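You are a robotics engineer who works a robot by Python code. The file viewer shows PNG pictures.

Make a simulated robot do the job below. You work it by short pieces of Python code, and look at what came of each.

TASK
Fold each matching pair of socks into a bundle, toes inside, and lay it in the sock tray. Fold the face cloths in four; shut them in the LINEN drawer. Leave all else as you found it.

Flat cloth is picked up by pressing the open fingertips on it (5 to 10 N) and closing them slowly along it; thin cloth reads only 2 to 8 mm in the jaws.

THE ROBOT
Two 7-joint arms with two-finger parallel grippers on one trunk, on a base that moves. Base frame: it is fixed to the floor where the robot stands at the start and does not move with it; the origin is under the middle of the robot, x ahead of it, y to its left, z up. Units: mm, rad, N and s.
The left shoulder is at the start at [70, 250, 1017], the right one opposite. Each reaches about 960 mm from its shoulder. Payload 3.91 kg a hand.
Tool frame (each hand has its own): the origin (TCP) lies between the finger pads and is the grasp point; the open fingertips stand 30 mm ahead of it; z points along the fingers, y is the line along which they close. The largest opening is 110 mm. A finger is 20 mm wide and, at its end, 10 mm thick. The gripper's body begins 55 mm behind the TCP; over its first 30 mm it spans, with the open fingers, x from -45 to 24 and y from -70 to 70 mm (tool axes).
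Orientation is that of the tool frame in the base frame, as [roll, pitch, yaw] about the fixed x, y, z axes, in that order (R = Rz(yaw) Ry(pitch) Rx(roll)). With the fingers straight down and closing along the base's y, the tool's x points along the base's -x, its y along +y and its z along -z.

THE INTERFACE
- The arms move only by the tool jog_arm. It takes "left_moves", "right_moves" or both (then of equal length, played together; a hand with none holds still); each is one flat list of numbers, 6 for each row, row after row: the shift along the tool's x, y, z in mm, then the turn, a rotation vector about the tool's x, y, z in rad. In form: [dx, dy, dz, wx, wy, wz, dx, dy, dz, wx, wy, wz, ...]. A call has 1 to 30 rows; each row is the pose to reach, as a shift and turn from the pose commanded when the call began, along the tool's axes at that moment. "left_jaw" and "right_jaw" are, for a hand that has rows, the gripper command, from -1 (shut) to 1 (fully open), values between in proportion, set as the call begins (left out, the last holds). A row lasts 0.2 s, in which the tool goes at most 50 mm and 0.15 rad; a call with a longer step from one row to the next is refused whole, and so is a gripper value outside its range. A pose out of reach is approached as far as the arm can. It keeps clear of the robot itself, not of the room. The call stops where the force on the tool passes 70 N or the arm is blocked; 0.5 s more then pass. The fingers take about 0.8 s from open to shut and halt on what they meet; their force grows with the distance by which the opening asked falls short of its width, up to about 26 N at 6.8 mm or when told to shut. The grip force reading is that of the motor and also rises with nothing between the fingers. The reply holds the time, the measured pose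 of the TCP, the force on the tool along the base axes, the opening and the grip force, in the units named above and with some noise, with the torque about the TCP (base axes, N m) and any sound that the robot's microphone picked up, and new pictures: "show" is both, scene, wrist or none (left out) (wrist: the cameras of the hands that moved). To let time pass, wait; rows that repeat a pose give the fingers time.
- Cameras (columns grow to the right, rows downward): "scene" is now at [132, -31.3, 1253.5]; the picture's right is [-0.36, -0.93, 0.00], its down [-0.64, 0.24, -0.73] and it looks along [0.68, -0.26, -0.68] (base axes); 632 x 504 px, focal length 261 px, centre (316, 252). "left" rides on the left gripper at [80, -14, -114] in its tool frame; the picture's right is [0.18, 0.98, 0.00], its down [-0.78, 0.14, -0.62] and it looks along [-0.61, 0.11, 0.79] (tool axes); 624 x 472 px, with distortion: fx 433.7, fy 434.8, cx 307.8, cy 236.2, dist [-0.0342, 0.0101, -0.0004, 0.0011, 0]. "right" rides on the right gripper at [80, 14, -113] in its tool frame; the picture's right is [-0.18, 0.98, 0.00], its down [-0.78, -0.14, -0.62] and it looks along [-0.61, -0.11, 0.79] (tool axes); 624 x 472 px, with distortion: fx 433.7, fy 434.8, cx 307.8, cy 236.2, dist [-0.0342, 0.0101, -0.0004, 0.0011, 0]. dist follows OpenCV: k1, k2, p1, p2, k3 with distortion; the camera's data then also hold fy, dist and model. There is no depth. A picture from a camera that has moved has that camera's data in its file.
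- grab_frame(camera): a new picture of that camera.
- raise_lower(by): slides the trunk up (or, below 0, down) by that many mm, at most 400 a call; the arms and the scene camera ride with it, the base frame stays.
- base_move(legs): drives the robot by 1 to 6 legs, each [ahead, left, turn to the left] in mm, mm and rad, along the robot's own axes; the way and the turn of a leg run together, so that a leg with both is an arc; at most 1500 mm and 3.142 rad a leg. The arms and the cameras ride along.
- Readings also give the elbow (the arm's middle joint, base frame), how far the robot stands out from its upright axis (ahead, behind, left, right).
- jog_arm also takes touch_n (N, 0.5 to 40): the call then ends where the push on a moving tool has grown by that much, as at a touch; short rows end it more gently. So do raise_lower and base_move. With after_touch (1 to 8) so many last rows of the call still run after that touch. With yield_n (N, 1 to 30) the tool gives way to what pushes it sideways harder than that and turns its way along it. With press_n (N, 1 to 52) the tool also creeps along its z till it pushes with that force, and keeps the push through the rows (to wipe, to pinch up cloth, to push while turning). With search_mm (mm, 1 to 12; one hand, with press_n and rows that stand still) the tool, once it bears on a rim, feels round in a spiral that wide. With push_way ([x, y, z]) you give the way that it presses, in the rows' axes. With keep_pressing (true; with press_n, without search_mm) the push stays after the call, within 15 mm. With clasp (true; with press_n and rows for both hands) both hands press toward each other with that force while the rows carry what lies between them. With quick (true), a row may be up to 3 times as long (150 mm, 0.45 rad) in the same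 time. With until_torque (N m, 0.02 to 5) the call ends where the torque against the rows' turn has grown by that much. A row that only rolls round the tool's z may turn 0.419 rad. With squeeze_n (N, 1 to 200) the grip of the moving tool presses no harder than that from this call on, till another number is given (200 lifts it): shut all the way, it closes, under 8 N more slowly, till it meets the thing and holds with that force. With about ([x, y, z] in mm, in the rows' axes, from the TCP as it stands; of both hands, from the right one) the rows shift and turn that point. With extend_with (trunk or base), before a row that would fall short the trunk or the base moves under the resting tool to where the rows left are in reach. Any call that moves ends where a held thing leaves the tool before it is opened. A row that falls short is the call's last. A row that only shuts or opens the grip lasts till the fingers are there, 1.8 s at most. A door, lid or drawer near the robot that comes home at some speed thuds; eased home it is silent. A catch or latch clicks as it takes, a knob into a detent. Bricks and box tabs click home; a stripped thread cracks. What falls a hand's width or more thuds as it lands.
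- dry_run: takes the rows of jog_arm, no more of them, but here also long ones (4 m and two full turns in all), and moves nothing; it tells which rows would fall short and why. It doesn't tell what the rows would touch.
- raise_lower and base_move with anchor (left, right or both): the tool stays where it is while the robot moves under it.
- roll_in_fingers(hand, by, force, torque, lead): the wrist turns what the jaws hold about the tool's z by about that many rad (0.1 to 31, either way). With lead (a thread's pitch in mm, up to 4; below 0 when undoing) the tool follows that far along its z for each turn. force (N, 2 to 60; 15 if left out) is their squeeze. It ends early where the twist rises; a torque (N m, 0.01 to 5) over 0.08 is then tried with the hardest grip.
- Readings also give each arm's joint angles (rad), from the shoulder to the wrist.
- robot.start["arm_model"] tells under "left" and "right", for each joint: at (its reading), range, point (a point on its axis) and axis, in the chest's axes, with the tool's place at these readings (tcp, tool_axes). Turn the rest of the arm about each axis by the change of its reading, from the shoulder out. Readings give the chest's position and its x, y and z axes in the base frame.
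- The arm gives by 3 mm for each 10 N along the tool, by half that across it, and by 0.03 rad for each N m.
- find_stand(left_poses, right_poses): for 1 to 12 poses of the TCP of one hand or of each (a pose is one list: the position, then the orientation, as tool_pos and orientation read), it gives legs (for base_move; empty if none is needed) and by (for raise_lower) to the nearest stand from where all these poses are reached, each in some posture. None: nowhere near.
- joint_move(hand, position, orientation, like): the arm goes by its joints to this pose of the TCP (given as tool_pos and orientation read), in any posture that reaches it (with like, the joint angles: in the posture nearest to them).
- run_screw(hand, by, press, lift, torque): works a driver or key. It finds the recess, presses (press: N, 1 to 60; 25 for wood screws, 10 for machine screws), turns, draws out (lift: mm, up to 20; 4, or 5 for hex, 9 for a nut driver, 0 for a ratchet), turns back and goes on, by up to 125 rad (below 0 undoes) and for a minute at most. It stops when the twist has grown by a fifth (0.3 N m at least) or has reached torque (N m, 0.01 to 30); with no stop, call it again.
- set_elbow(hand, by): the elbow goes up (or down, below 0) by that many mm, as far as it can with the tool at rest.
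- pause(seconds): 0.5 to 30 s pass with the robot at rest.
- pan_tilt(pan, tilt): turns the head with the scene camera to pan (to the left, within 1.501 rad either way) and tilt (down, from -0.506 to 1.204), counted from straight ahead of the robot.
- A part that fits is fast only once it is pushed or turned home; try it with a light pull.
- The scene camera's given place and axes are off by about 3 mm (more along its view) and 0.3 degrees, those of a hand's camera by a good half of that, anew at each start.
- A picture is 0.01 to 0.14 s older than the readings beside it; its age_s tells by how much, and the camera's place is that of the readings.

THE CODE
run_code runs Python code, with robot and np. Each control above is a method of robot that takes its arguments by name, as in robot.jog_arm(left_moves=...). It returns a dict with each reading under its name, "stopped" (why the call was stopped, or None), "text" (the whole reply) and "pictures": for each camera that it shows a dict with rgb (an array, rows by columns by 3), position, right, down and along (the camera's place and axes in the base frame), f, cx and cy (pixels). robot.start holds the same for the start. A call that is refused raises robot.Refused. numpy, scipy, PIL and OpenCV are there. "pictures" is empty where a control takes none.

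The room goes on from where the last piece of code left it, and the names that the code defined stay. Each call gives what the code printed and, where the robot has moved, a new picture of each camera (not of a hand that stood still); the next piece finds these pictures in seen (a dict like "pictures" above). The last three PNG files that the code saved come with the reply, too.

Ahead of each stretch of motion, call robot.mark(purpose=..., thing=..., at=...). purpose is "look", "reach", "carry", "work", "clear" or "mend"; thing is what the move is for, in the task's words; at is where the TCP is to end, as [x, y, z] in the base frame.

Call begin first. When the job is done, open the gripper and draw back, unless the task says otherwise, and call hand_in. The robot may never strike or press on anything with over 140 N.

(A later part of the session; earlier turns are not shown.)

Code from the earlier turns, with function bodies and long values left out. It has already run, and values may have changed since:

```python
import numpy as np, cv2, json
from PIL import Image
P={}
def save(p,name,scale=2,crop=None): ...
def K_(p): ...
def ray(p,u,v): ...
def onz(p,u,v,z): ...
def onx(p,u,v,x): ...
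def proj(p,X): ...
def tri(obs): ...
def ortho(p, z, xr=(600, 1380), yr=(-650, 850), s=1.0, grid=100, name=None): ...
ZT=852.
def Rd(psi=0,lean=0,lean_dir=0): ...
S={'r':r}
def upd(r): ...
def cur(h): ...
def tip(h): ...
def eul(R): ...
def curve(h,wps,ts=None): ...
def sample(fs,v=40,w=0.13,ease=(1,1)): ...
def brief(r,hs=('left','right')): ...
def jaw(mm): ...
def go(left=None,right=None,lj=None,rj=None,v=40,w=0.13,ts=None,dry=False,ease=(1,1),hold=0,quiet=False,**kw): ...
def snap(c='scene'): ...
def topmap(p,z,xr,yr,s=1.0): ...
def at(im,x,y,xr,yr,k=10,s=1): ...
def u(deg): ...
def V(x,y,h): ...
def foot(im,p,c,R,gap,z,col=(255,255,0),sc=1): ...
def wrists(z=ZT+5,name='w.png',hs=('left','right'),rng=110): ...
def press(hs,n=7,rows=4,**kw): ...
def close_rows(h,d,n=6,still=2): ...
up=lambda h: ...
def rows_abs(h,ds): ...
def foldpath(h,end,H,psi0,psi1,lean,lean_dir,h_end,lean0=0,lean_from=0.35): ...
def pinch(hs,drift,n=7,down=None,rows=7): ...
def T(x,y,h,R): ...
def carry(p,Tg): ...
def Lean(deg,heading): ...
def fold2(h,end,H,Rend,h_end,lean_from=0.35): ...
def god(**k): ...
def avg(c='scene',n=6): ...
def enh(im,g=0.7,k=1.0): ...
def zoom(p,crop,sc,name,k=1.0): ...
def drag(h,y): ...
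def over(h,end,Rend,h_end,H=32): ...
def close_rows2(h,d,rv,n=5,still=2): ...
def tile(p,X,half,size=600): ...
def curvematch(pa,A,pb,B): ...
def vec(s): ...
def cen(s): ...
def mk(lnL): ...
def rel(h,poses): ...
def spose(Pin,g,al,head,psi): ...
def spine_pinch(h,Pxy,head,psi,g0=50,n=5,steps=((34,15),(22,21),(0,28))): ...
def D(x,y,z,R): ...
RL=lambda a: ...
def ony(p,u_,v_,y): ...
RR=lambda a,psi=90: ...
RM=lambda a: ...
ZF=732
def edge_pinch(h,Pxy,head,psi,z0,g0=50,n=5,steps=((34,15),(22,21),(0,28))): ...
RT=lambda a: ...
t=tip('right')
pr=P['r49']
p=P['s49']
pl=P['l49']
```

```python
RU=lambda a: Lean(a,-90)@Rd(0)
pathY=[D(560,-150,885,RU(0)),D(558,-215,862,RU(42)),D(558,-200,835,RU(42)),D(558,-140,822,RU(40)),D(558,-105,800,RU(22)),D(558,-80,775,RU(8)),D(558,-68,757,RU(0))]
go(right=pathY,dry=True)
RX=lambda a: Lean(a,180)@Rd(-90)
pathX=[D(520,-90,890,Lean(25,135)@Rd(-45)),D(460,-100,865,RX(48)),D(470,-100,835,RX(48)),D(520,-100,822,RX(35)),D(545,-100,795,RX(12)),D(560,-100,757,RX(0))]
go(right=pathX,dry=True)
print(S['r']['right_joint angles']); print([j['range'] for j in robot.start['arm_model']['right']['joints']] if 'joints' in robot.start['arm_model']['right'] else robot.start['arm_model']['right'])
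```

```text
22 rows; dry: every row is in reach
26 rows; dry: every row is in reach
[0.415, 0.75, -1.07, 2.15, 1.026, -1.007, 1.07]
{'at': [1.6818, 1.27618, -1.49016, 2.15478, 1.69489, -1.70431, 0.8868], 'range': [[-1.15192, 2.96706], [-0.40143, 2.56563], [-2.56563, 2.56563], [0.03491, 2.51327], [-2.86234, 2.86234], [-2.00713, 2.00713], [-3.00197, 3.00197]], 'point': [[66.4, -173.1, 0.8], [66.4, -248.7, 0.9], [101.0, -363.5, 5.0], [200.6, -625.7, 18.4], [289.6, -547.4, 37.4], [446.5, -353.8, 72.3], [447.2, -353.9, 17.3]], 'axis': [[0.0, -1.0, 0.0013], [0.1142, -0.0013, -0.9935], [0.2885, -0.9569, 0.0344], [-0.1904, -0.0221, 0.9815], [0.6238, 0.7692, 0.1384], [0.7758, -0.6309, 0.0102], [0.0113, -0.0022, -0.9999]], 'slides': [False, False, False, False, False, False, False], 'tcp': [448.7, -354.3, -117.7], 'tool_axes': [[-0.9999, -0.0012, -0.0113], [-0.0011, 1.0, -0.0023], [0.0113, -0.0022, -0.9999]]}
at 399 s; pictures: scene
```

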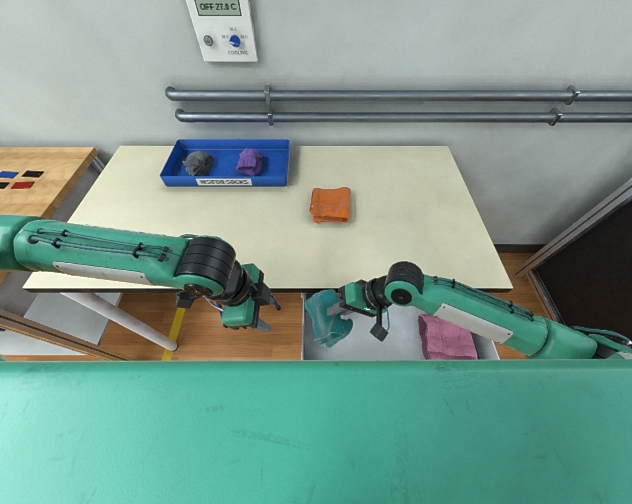

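```python
robot.mark(purpose='mend',thing='teal face cloth (lay it the other way over)',at=[558,-195,895])
god(right=[D(560,-150,885,RU(0)),D(556,-218,872,RU(42))],v=25)
pr=avg('right',4); P['r50']=pr; save(pr,'a.png',1.5); p=avg('scene',8); P['s50']=p; zoom(p,(320,280,430,364),10,'b.png'); pl=avg('left',4); P['l50']=pl; save(pl,'c.png',1.5)
```

```text
14 rows; dry: every row is in reach
t 402.5 stopped None
  right [556.8, -197.2, 894.2] [-2.417, 0.002, 3.141] F [0.0, 0.0, -0.5] gap 9.0 gf 23.7 elb [604.1, -421.0, 1150.1]
  > right joints allow a turn about the tool's z of: [1.222, -4.887]
at 403 s; pictures: scene, right, a.png, b.png, c.png
```

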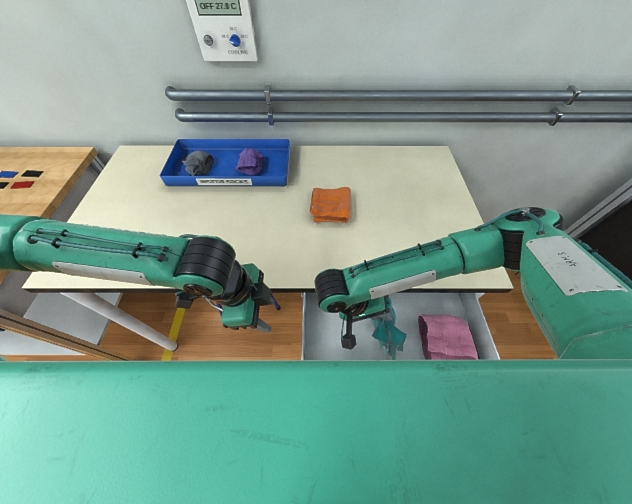

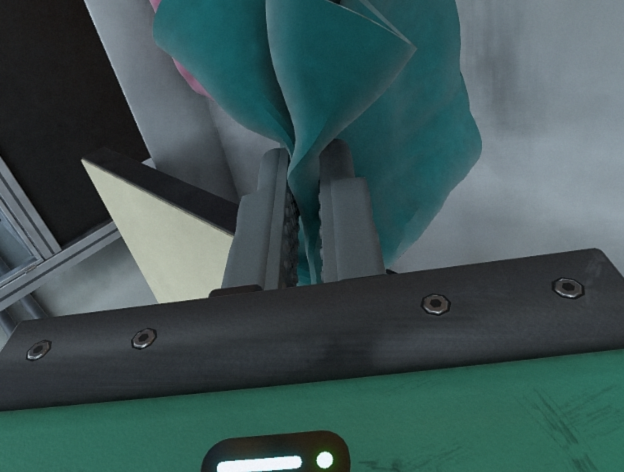

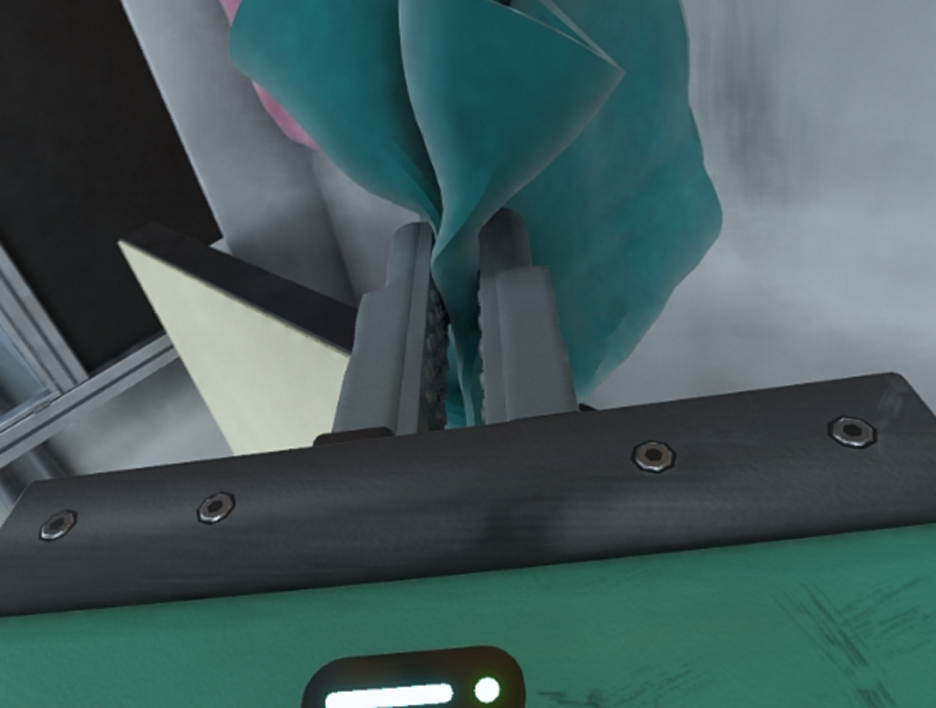

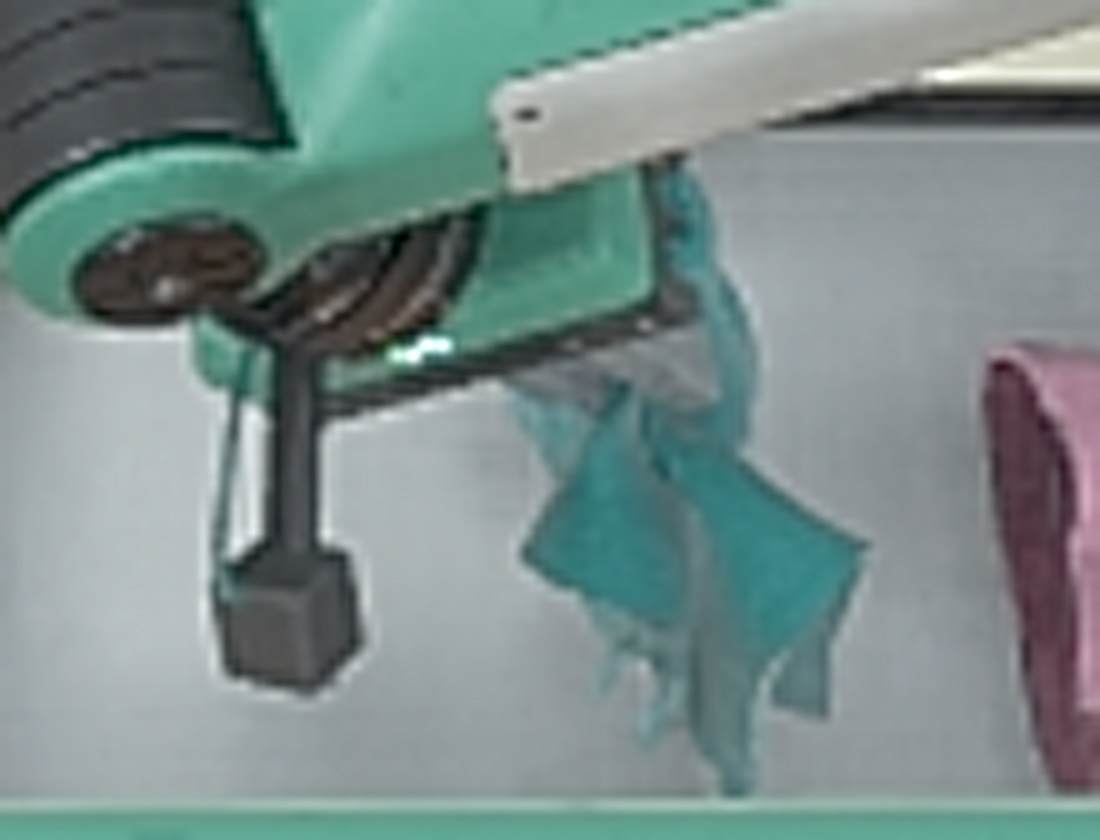

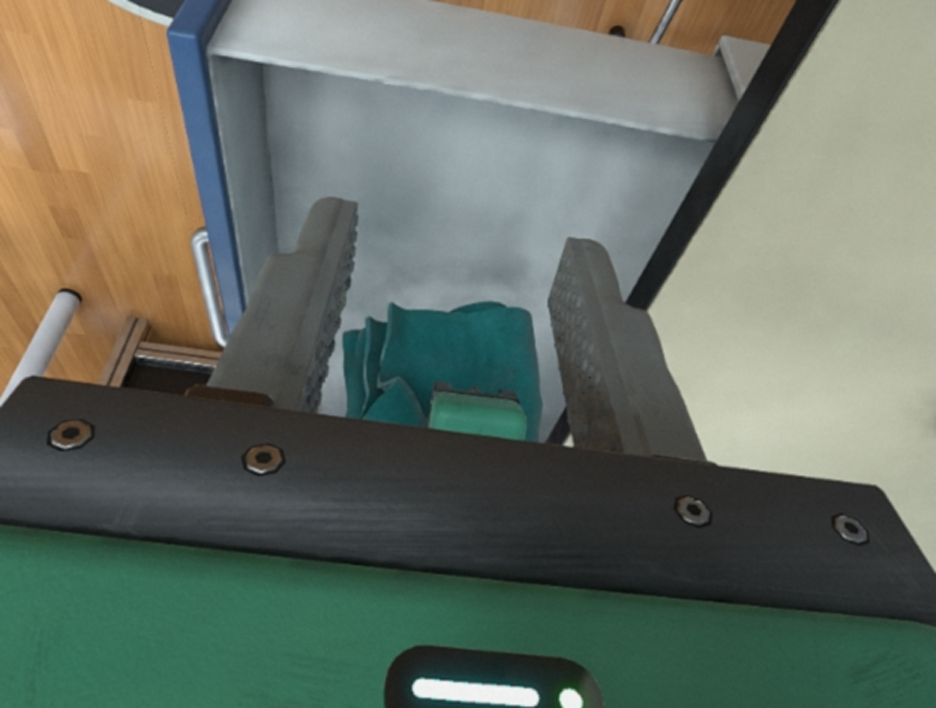

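```python
t=tip('right'); print(t)
pr=P['r50']; p=P['s50']; pl=P['l50']
for nm,obs in dict(L4=[(pl,259,203),(p,380.5,349.5)],L3=[(pl,244,212),(p,385,354.5)],L2=[(pl,229,222),(p,393,359.5)],spine=[(pl,350,207),(pr,481,148)],
   tubeA=[(pr,416,48),(p,372.2,335.5)],tubeB=[(pr,153,36),(p,407,334.5)],tubeA2=[(pl,252,254),(pr,416,48)]).items():
    X,e=tri(obs); print(nm,X.round(),e,(X-t).round())
zoom(avg('left',8),(215,185,375,295),7,'a.png')
```

```text
[ 556.8 -217.1  871.7]
L4 [ 503. -219.  766.] [0.6, 0.6] [ -54.   -2. -105.]
L3 [ 487. -227.  777.] [0.3, 0.3] [-69. -10. -95.]
L2 [ 472. -246.  781.] [1.2, 1.2] [-85. -29. -90.]
spine [ 606. -201.  763.] [6.9, 6.9] [  49.   16. -109.]
tubeA [ 518. -182.  850.] [0.2, 0.2] [-39.  35. -22.]
tubeB [ 506. -259.  892.] [2.5, 2.5] [-51. -42.  20.]
tubeA2 [ 507. -166.  876.] [2.1, 2.1] [-50.  52.   4.]
at 403 s; pictures: a.png
```

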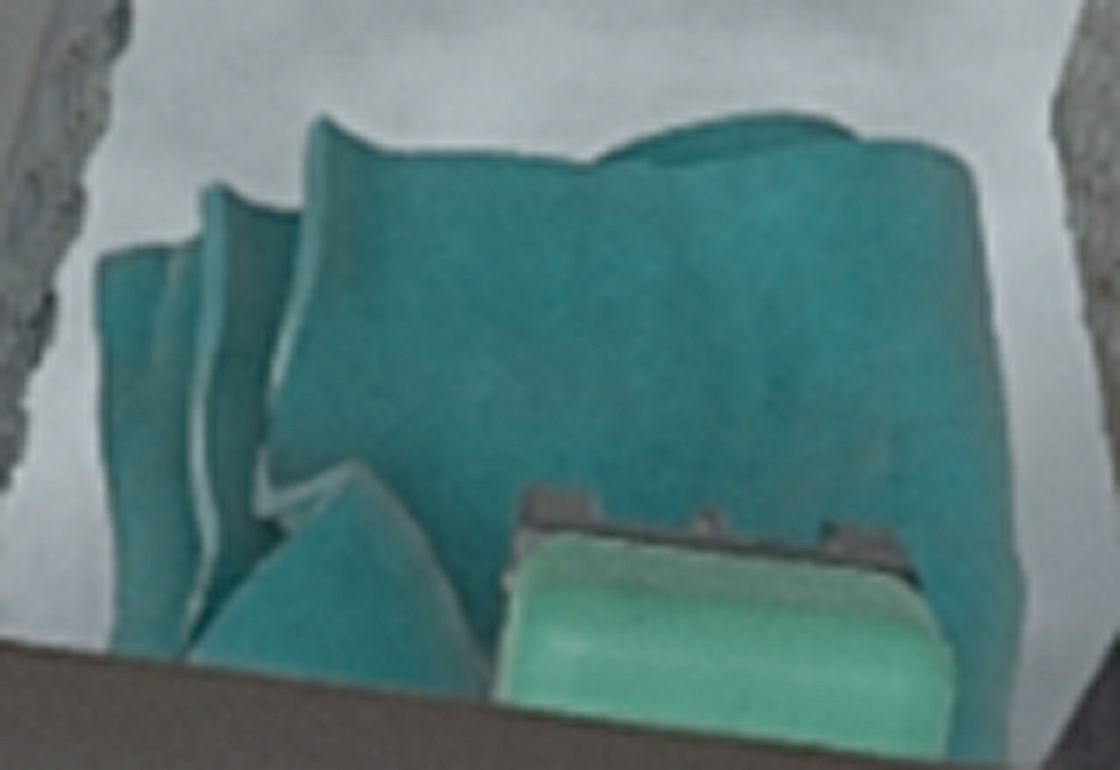

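```python
robot.mark(purpose='mend',thing='teal face cloth (lay it the other way over)',at=[556,-66,787])
god(right=[D(556,-224,843,RU(43)),D(556,-205,835,RU(42)),D(556,-155,830,RU(37))],v=14)
pr=avg('right',4); P['r51']=pr; save(pr,'a.png',1.5); p=avg('scene',8); P['s51']=p; zoom(p,(320,280,430,364),10,'b.png'); pl=avg('left',4); P['l51']=pl; zoom(pl,(200,130,400,295),5,'c.png')
```

```text
10 rows; dry: every row is in reach
t 406.3 stopped None
  right [555.7, -137.7, 853.0] [-2.484, -0.005, 3.141] F [0.1, -0.2, -0.2] gap 9.0 gf 23.1 elb [628.9, -350.1, 1159.1]
  > right joints allow a turn about the tool's z of: [1.222, -4.887]
at 406 s; pictures: scene, right, a.png, b.png, c.png
```

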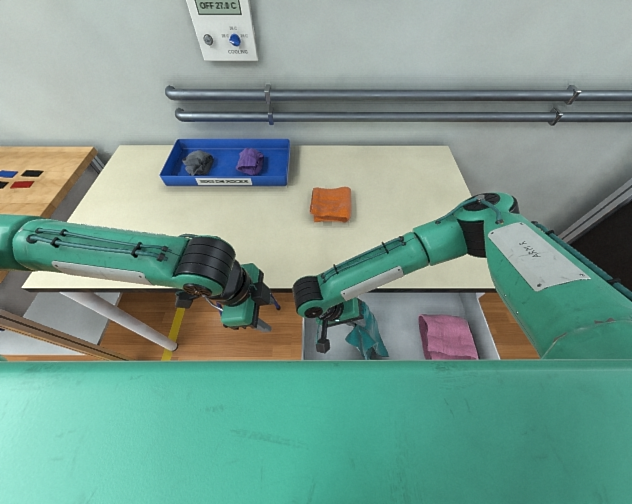

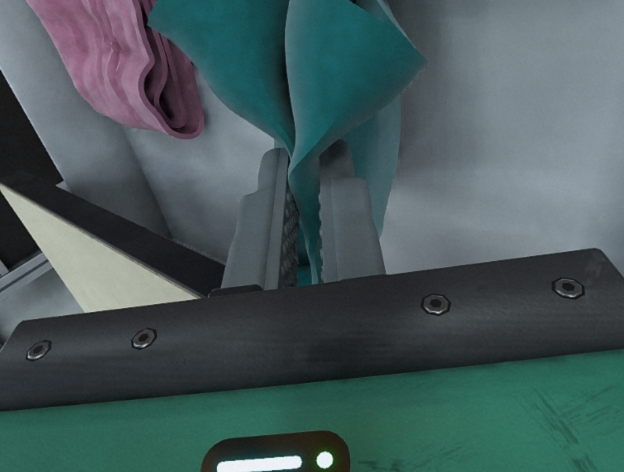

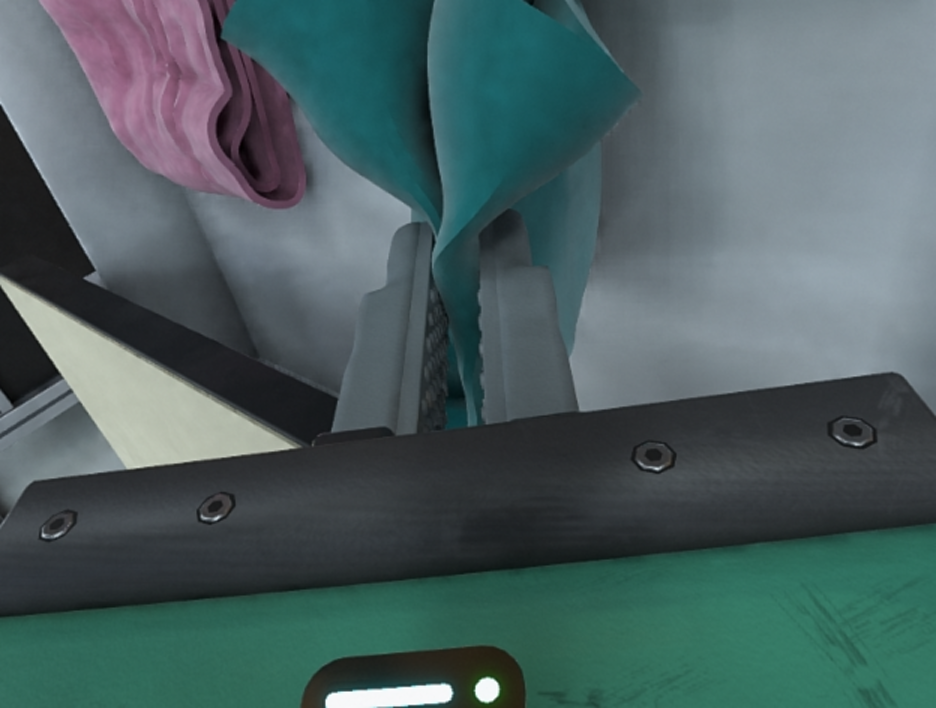

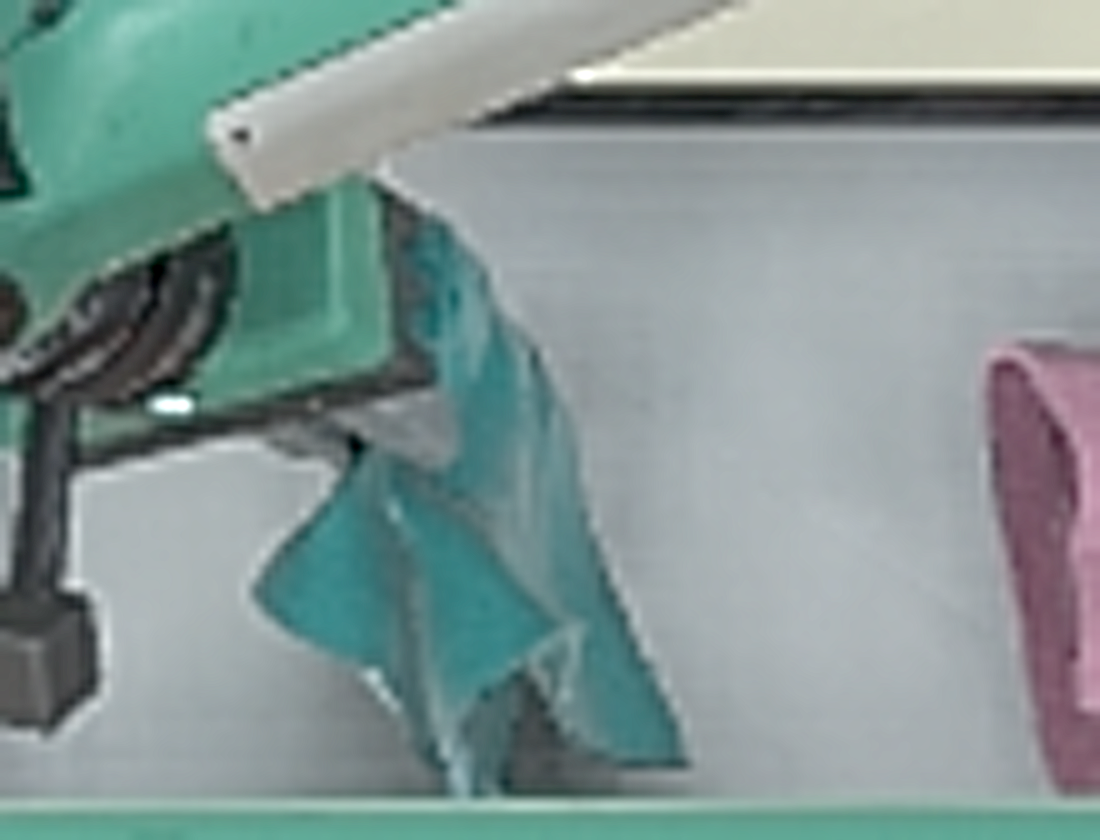

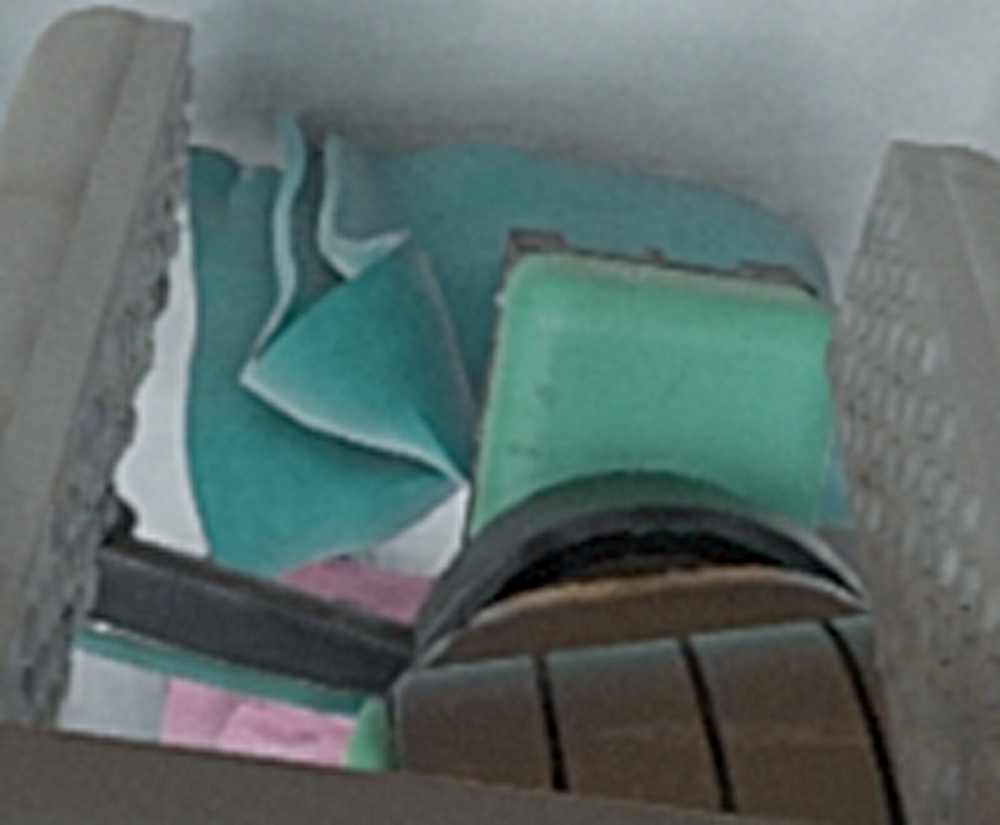

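```python
god(right=[D(556,-124,820,RU(28)),D(556,-97,799,RU(18)),D(556,-78,776,RU(8)),D(556,-67,760,RU(2))],v=14)
pr=avg('right',4); P['r52']=pr; save(pr,'a.png',1.5); p=avg('scene',8); P['s52']=p; zoom(p,(290,280,400,364),10,'b.png'); pl=avg('left',4); P['l52']=pl; zoom(pl,(200,20,420,240),4.5,'c.png')
```

```text
10 rows; dry: every row is in reach
t 408.7 stopped None
  right [555.3, -65.7, 790.5] [-3.11, 0.0, -3.141] F [-0.2, -0.5, 0.2] gap 9.0 gf 23.5 elb [597.0, -401.0, 1121.9]
  > right joints allow a turn about the tool's z of: [2.443, -5.061]
at 409 s; pictures: scene, right, a.png, b.png, c.png
```

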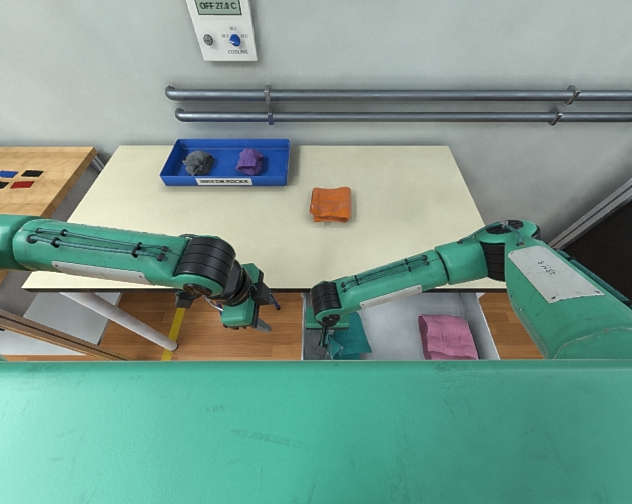

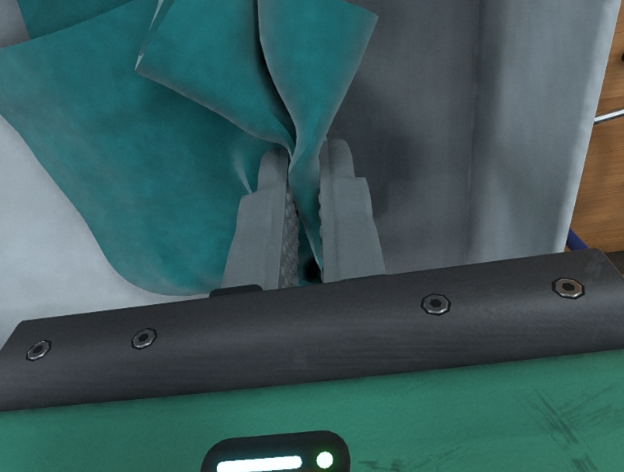

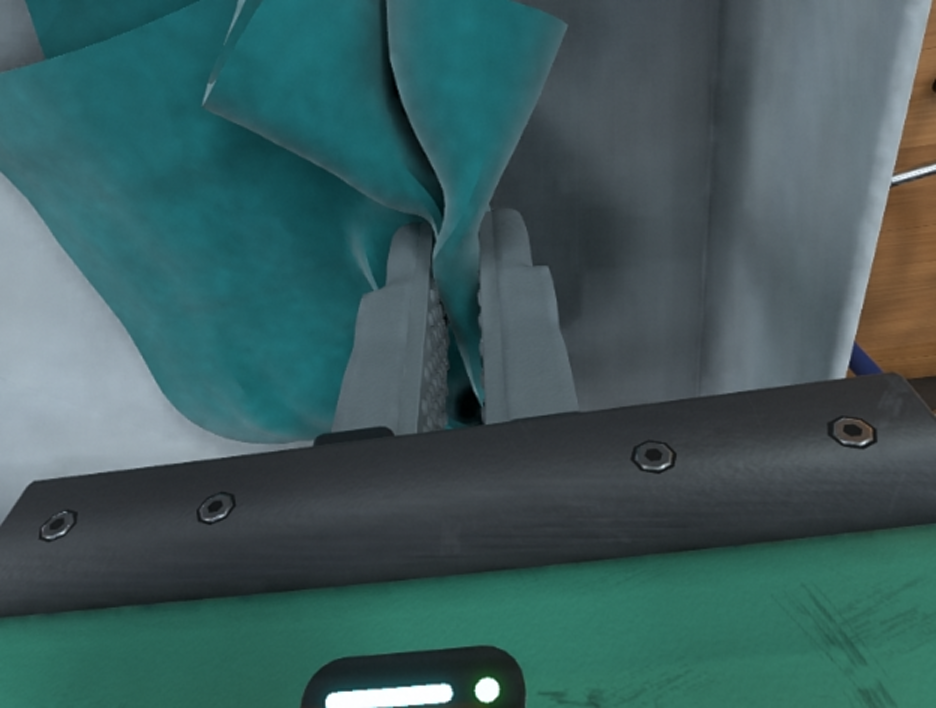

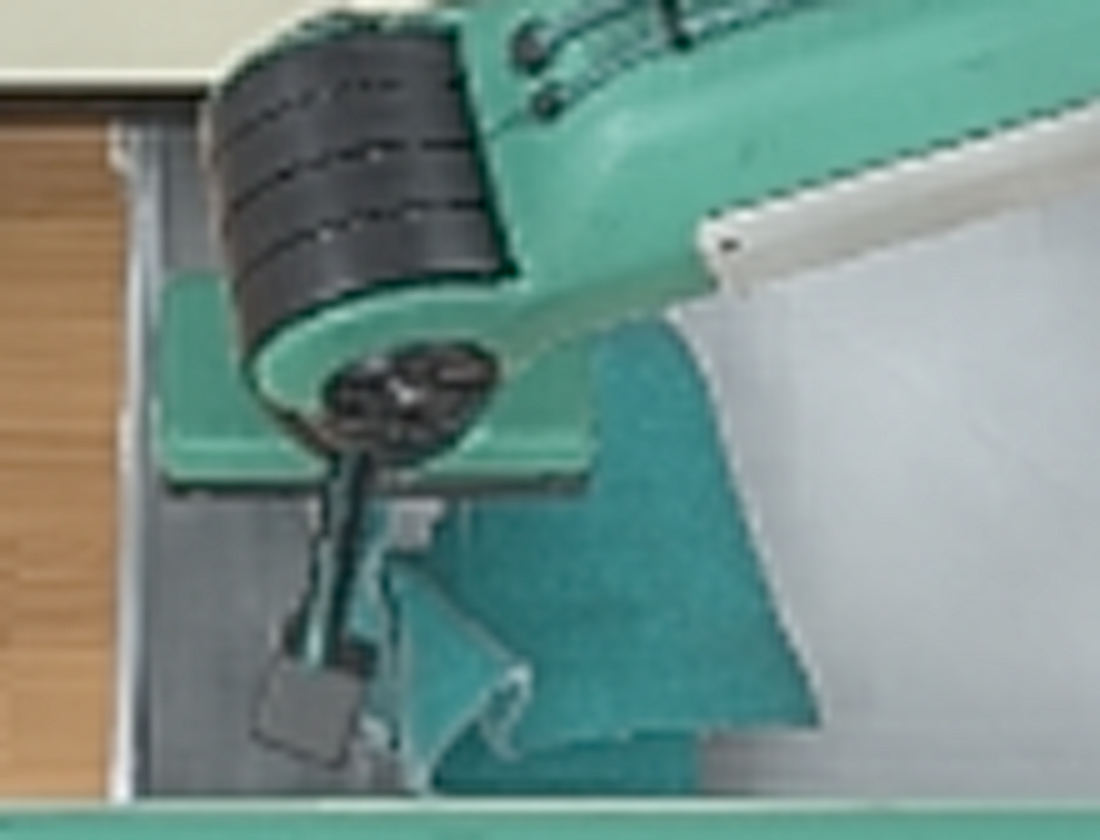

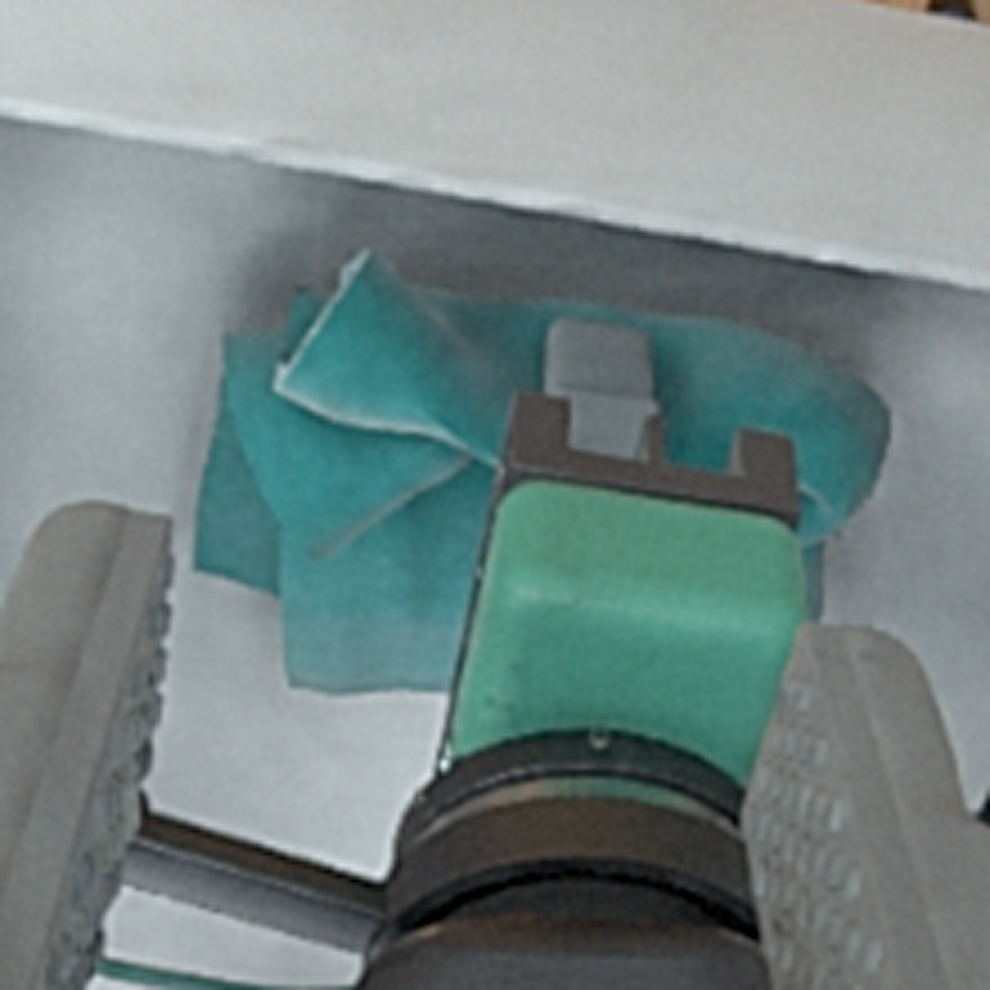

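```python
robot.mark(purpose='clear',thing='teal face cloth',at=[585,-130,930])
R=RU(2)
r=upd(robot.jog_arm(right_moves=rel('right',[D(556,-63,760,R),D(556,-57,761,R),D(556,-52,764,R),D(556,-50,772,R),D(556,-50,790,R),D(556,-56,820,RU(0)),D(560,-80,855,RU(0)),D(570,-108,882,RU(0)),D(585,-130,900,RU(0))]),right_jaw=jaw(32)))
brief(r,('right',))
pr=avg('right',4); P['r53']=pr; save(pr,'a.png',1.5); p=avg('scene',8); P['s53']=p; zoom(p,(290,280,400,364),10,'b.png'); pl=avg('left',6); P['l53']=pl; zoom(pl,(200,20,420,240),4.5,'c.png')
```

```text
t 411.3 stopped None
  right [584.7, -130.7, 929.9] [3.138, 0.004, 3.142] F [-0.1, -0.4, -0.1] gap 32.0 gf 0.3 elb [595.9, -489.9, 1214.1]
  > right joints allow a turn about the tool's z of: [1.92, -4.887]
at 411 s; pictures: scene, right, a.png, b.png, c.png
```

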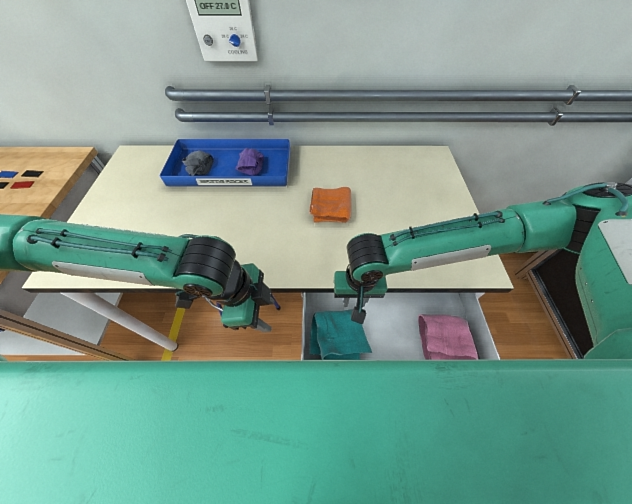

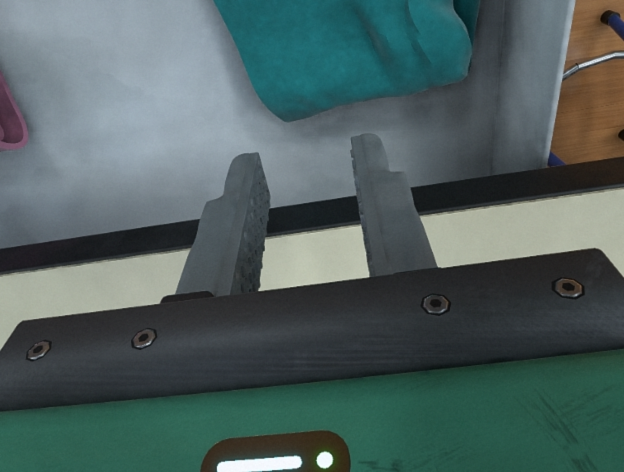

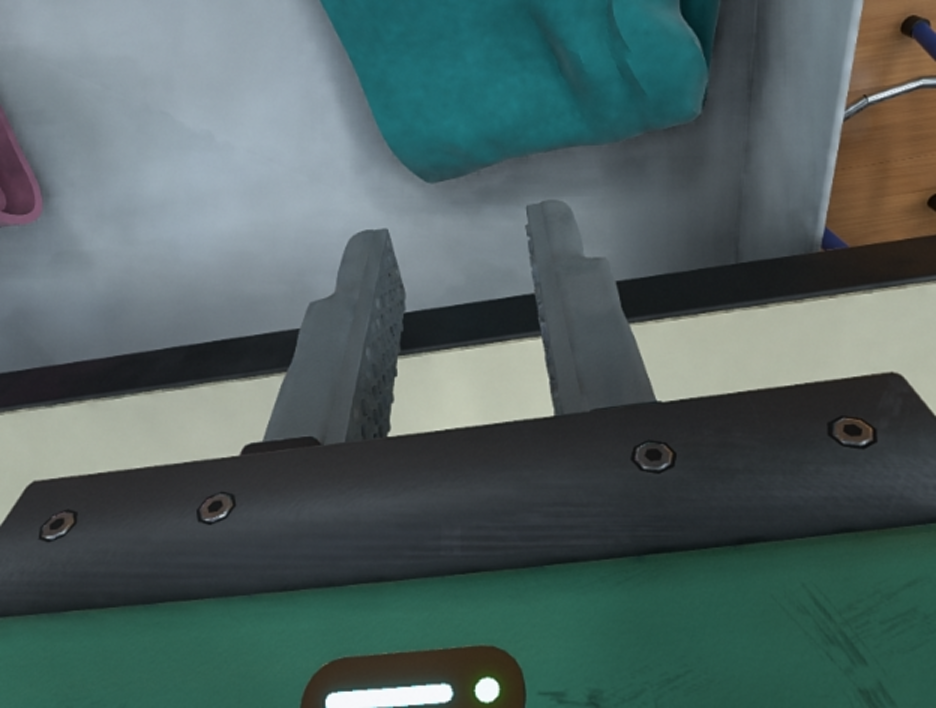

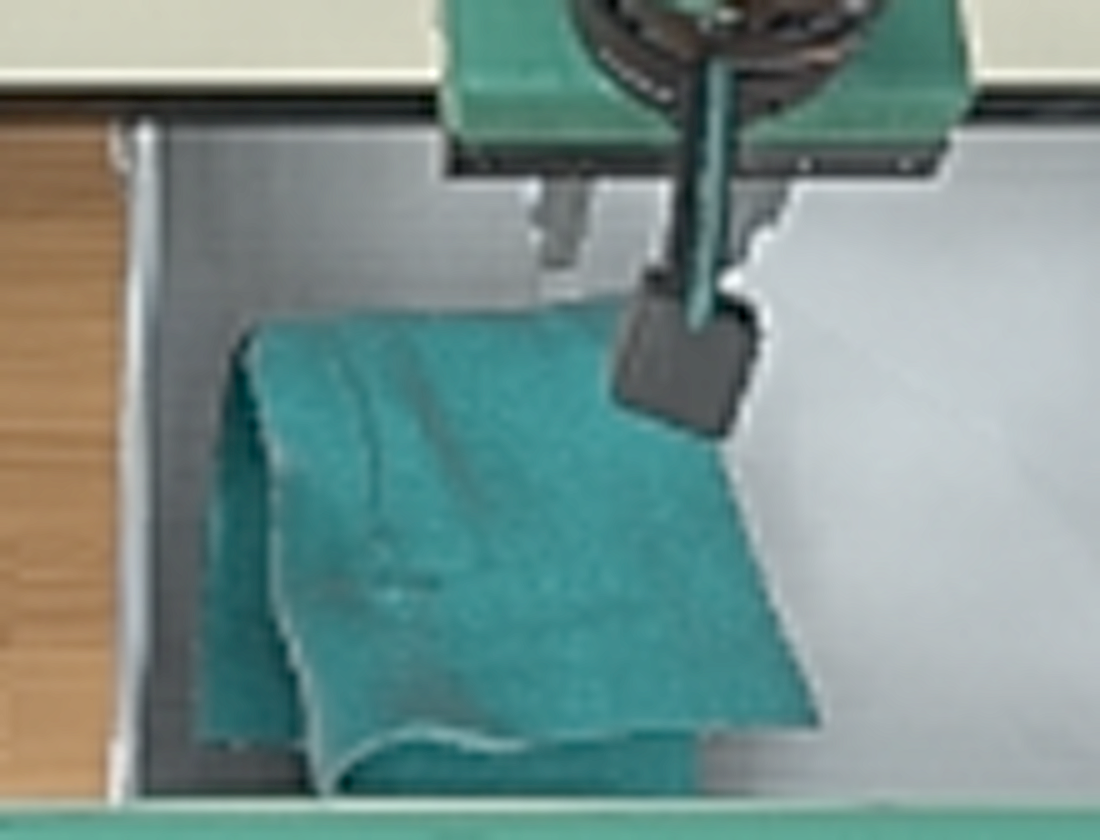

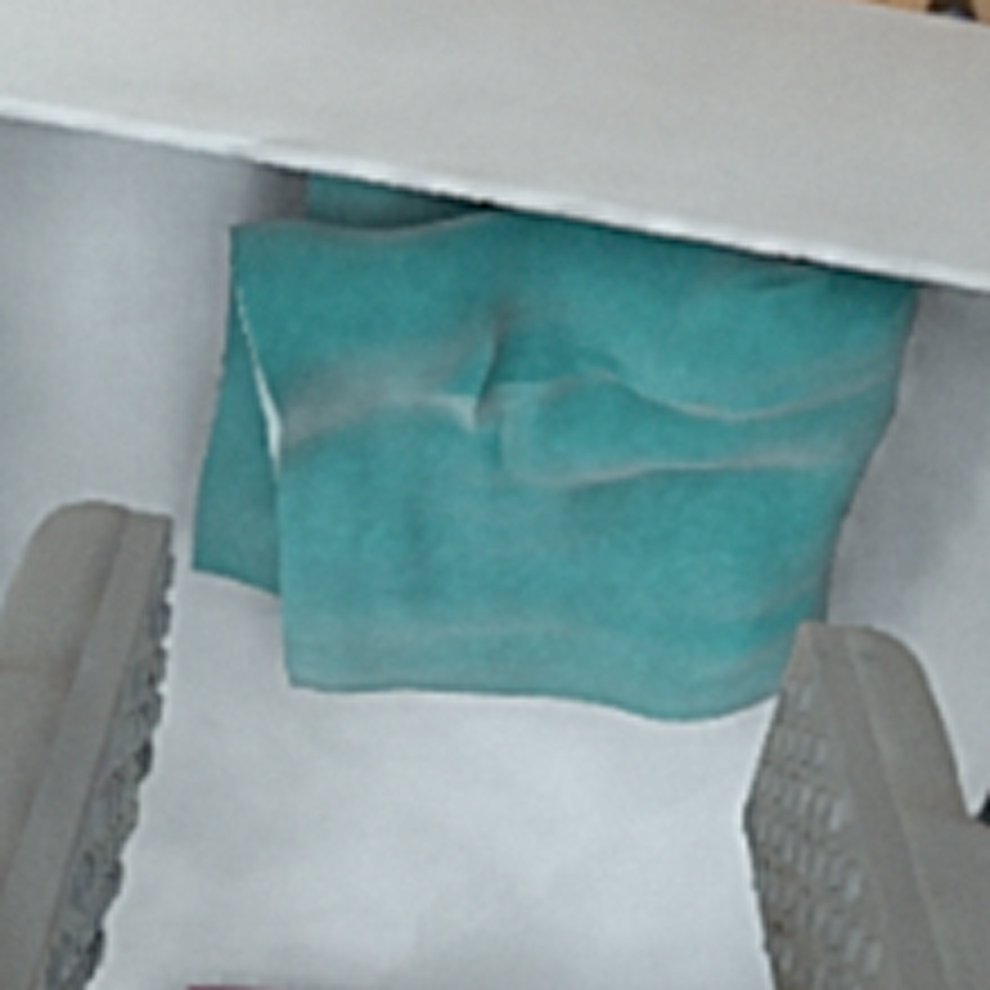

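```python
p=avg('scene',16); P['s53']=p; pl=P['l53']
a=ortho(p,ZF+12,(440,660),(-240,10),3.2,grid=20); b=ortho(pl,ZF+12,(440,660),(-240,10),3.2,grid=20)
Image.fromarray(np.hstack([a,b])).save('a.png')
print('top corner',tri([(p,372,352.3),(pl,264.5,172)]))
print('2nd corner',onz(pl,243,146,ZF+6),onz(pl,243,146,ZF+12))
print('top tube end',tri([(p,322.5,359.5),(pl,251.5,70.5)]))
print('bot tube end',onz(p,310,354,ZF+12),onz(pl,268.5,59,ZF+12))
```

```text
top corner (array([ 504.2, -201.8,  731.3]), [1.3, 1.3])
2nd corner [ 478.3 -159.5  738. ] [ 478.9 -153.8  744. ]
top tube end (array([481.2, -55.6, 747.6]), [1.7, 1.7])
bot tube end [495.2 -19.2 744. ] [496.8 -44.3 744. ]
at 411 s; pictures: a.png
```

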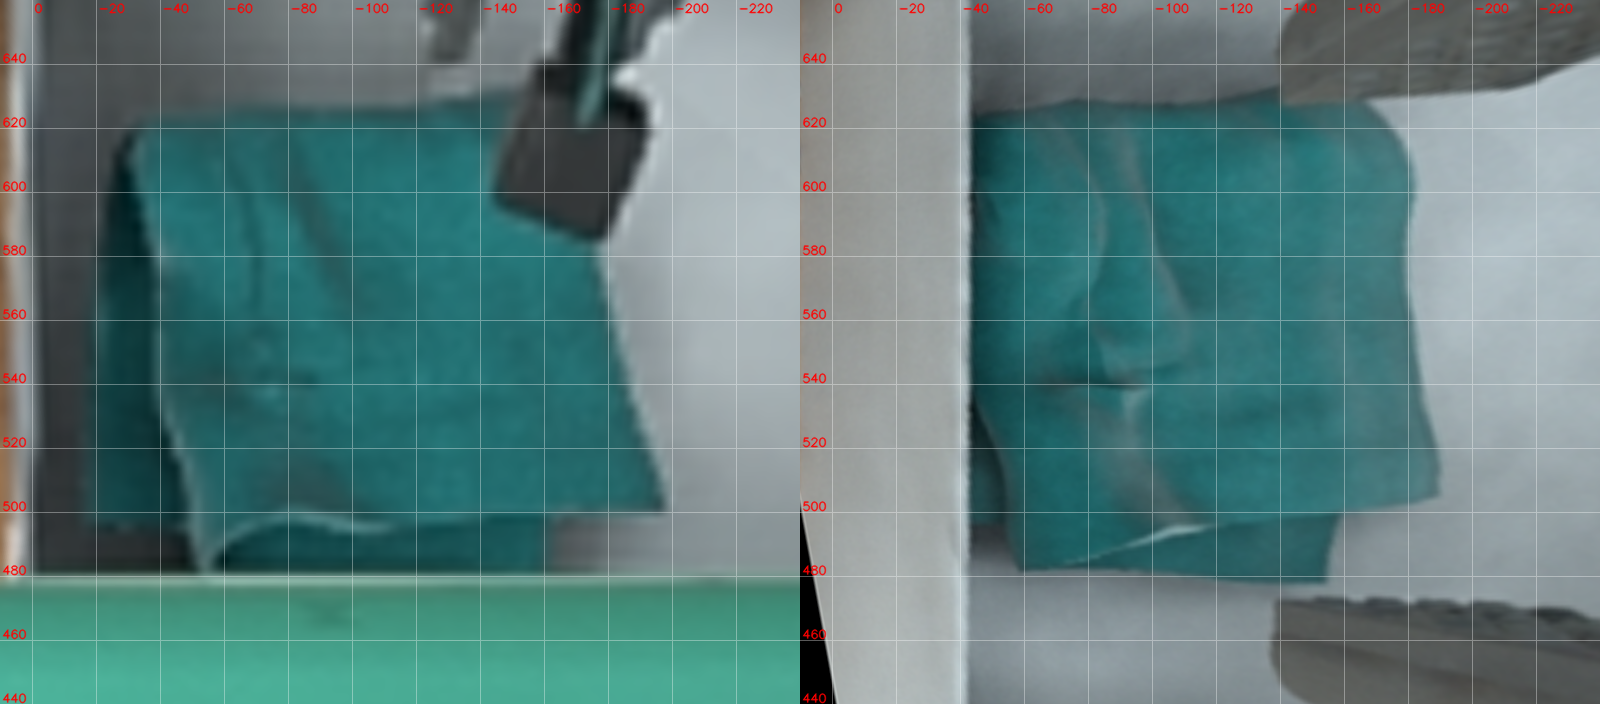

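```python
zoom(avg('left',12),(225,40,400,200),6,'a.png')
```

```text
at 411 s; pictures: a.png
```

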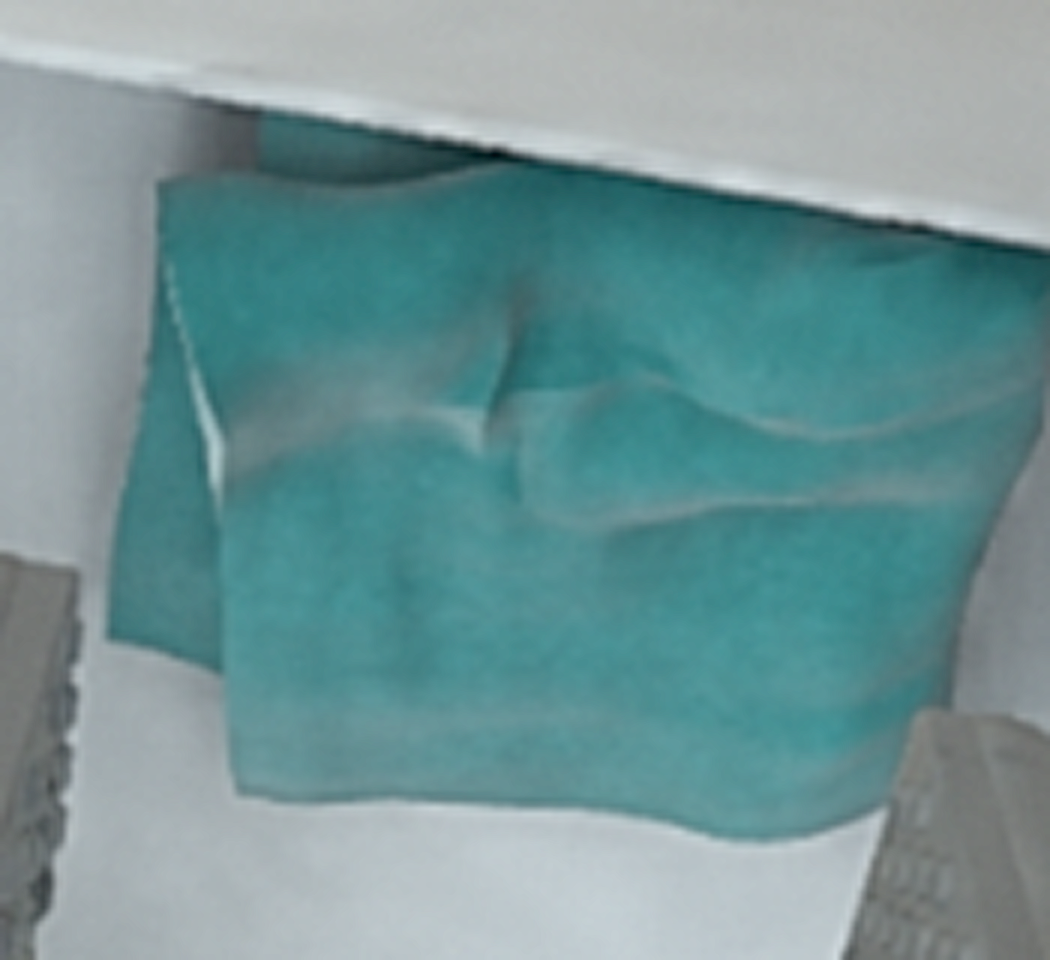

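```python
robot.mark(purpose='mend',thing='teal face cloth (top corner); right hand reaches for the orange cloth',at=[531,-183,790])
Po=(975,-110)
lw=[D(527,-20,930,Lean(8,-90)@Rd(-88)),D(530,-150,830,Rd(-82)),D(531,-183,762,Rd(-78))]
rw=[D(740,-135,915,Rd(-2)),D(900,-138,912,Lean(8,85)@Rd(-4)),spose([*Po,ZT+40],50,11,-95,-5)]
god(left=lw,right=rw,lj=30,rj=50,v=40)
pl=avg('left',4); P['l54']=pl; save(pl,'a.png',1.5); wrists(ZF+4,'b.png',('left',)); wrists(ZT+14,'c.png',('right',))
```

```text
13 rows; dry: every row is in reach
t 414.5 stopped None
  left [530.2, -184.9, 792.5] [-3.138, 0.002, 1.78] F [-0.1, -0.2, 0.0] gap 29.8 gf 0.1 elb [586.8, 168.8, 1082.0]
  right [971.8, -140.3, 916.1] [2.953, -0.005, 3.058] F [-0.1, -0.5, 0.1] gap 50.2 gf 0.0 elb [647.2, -338.1, 1203.0]
  > left joints allow a turn about the tool's z of: [3.665, -3.142]
  > right joints allow a turn about the tool's z of: [2.443, -3.491]
at 415 s; pictures: scene, right, left, a.png, b.png, c.png
```

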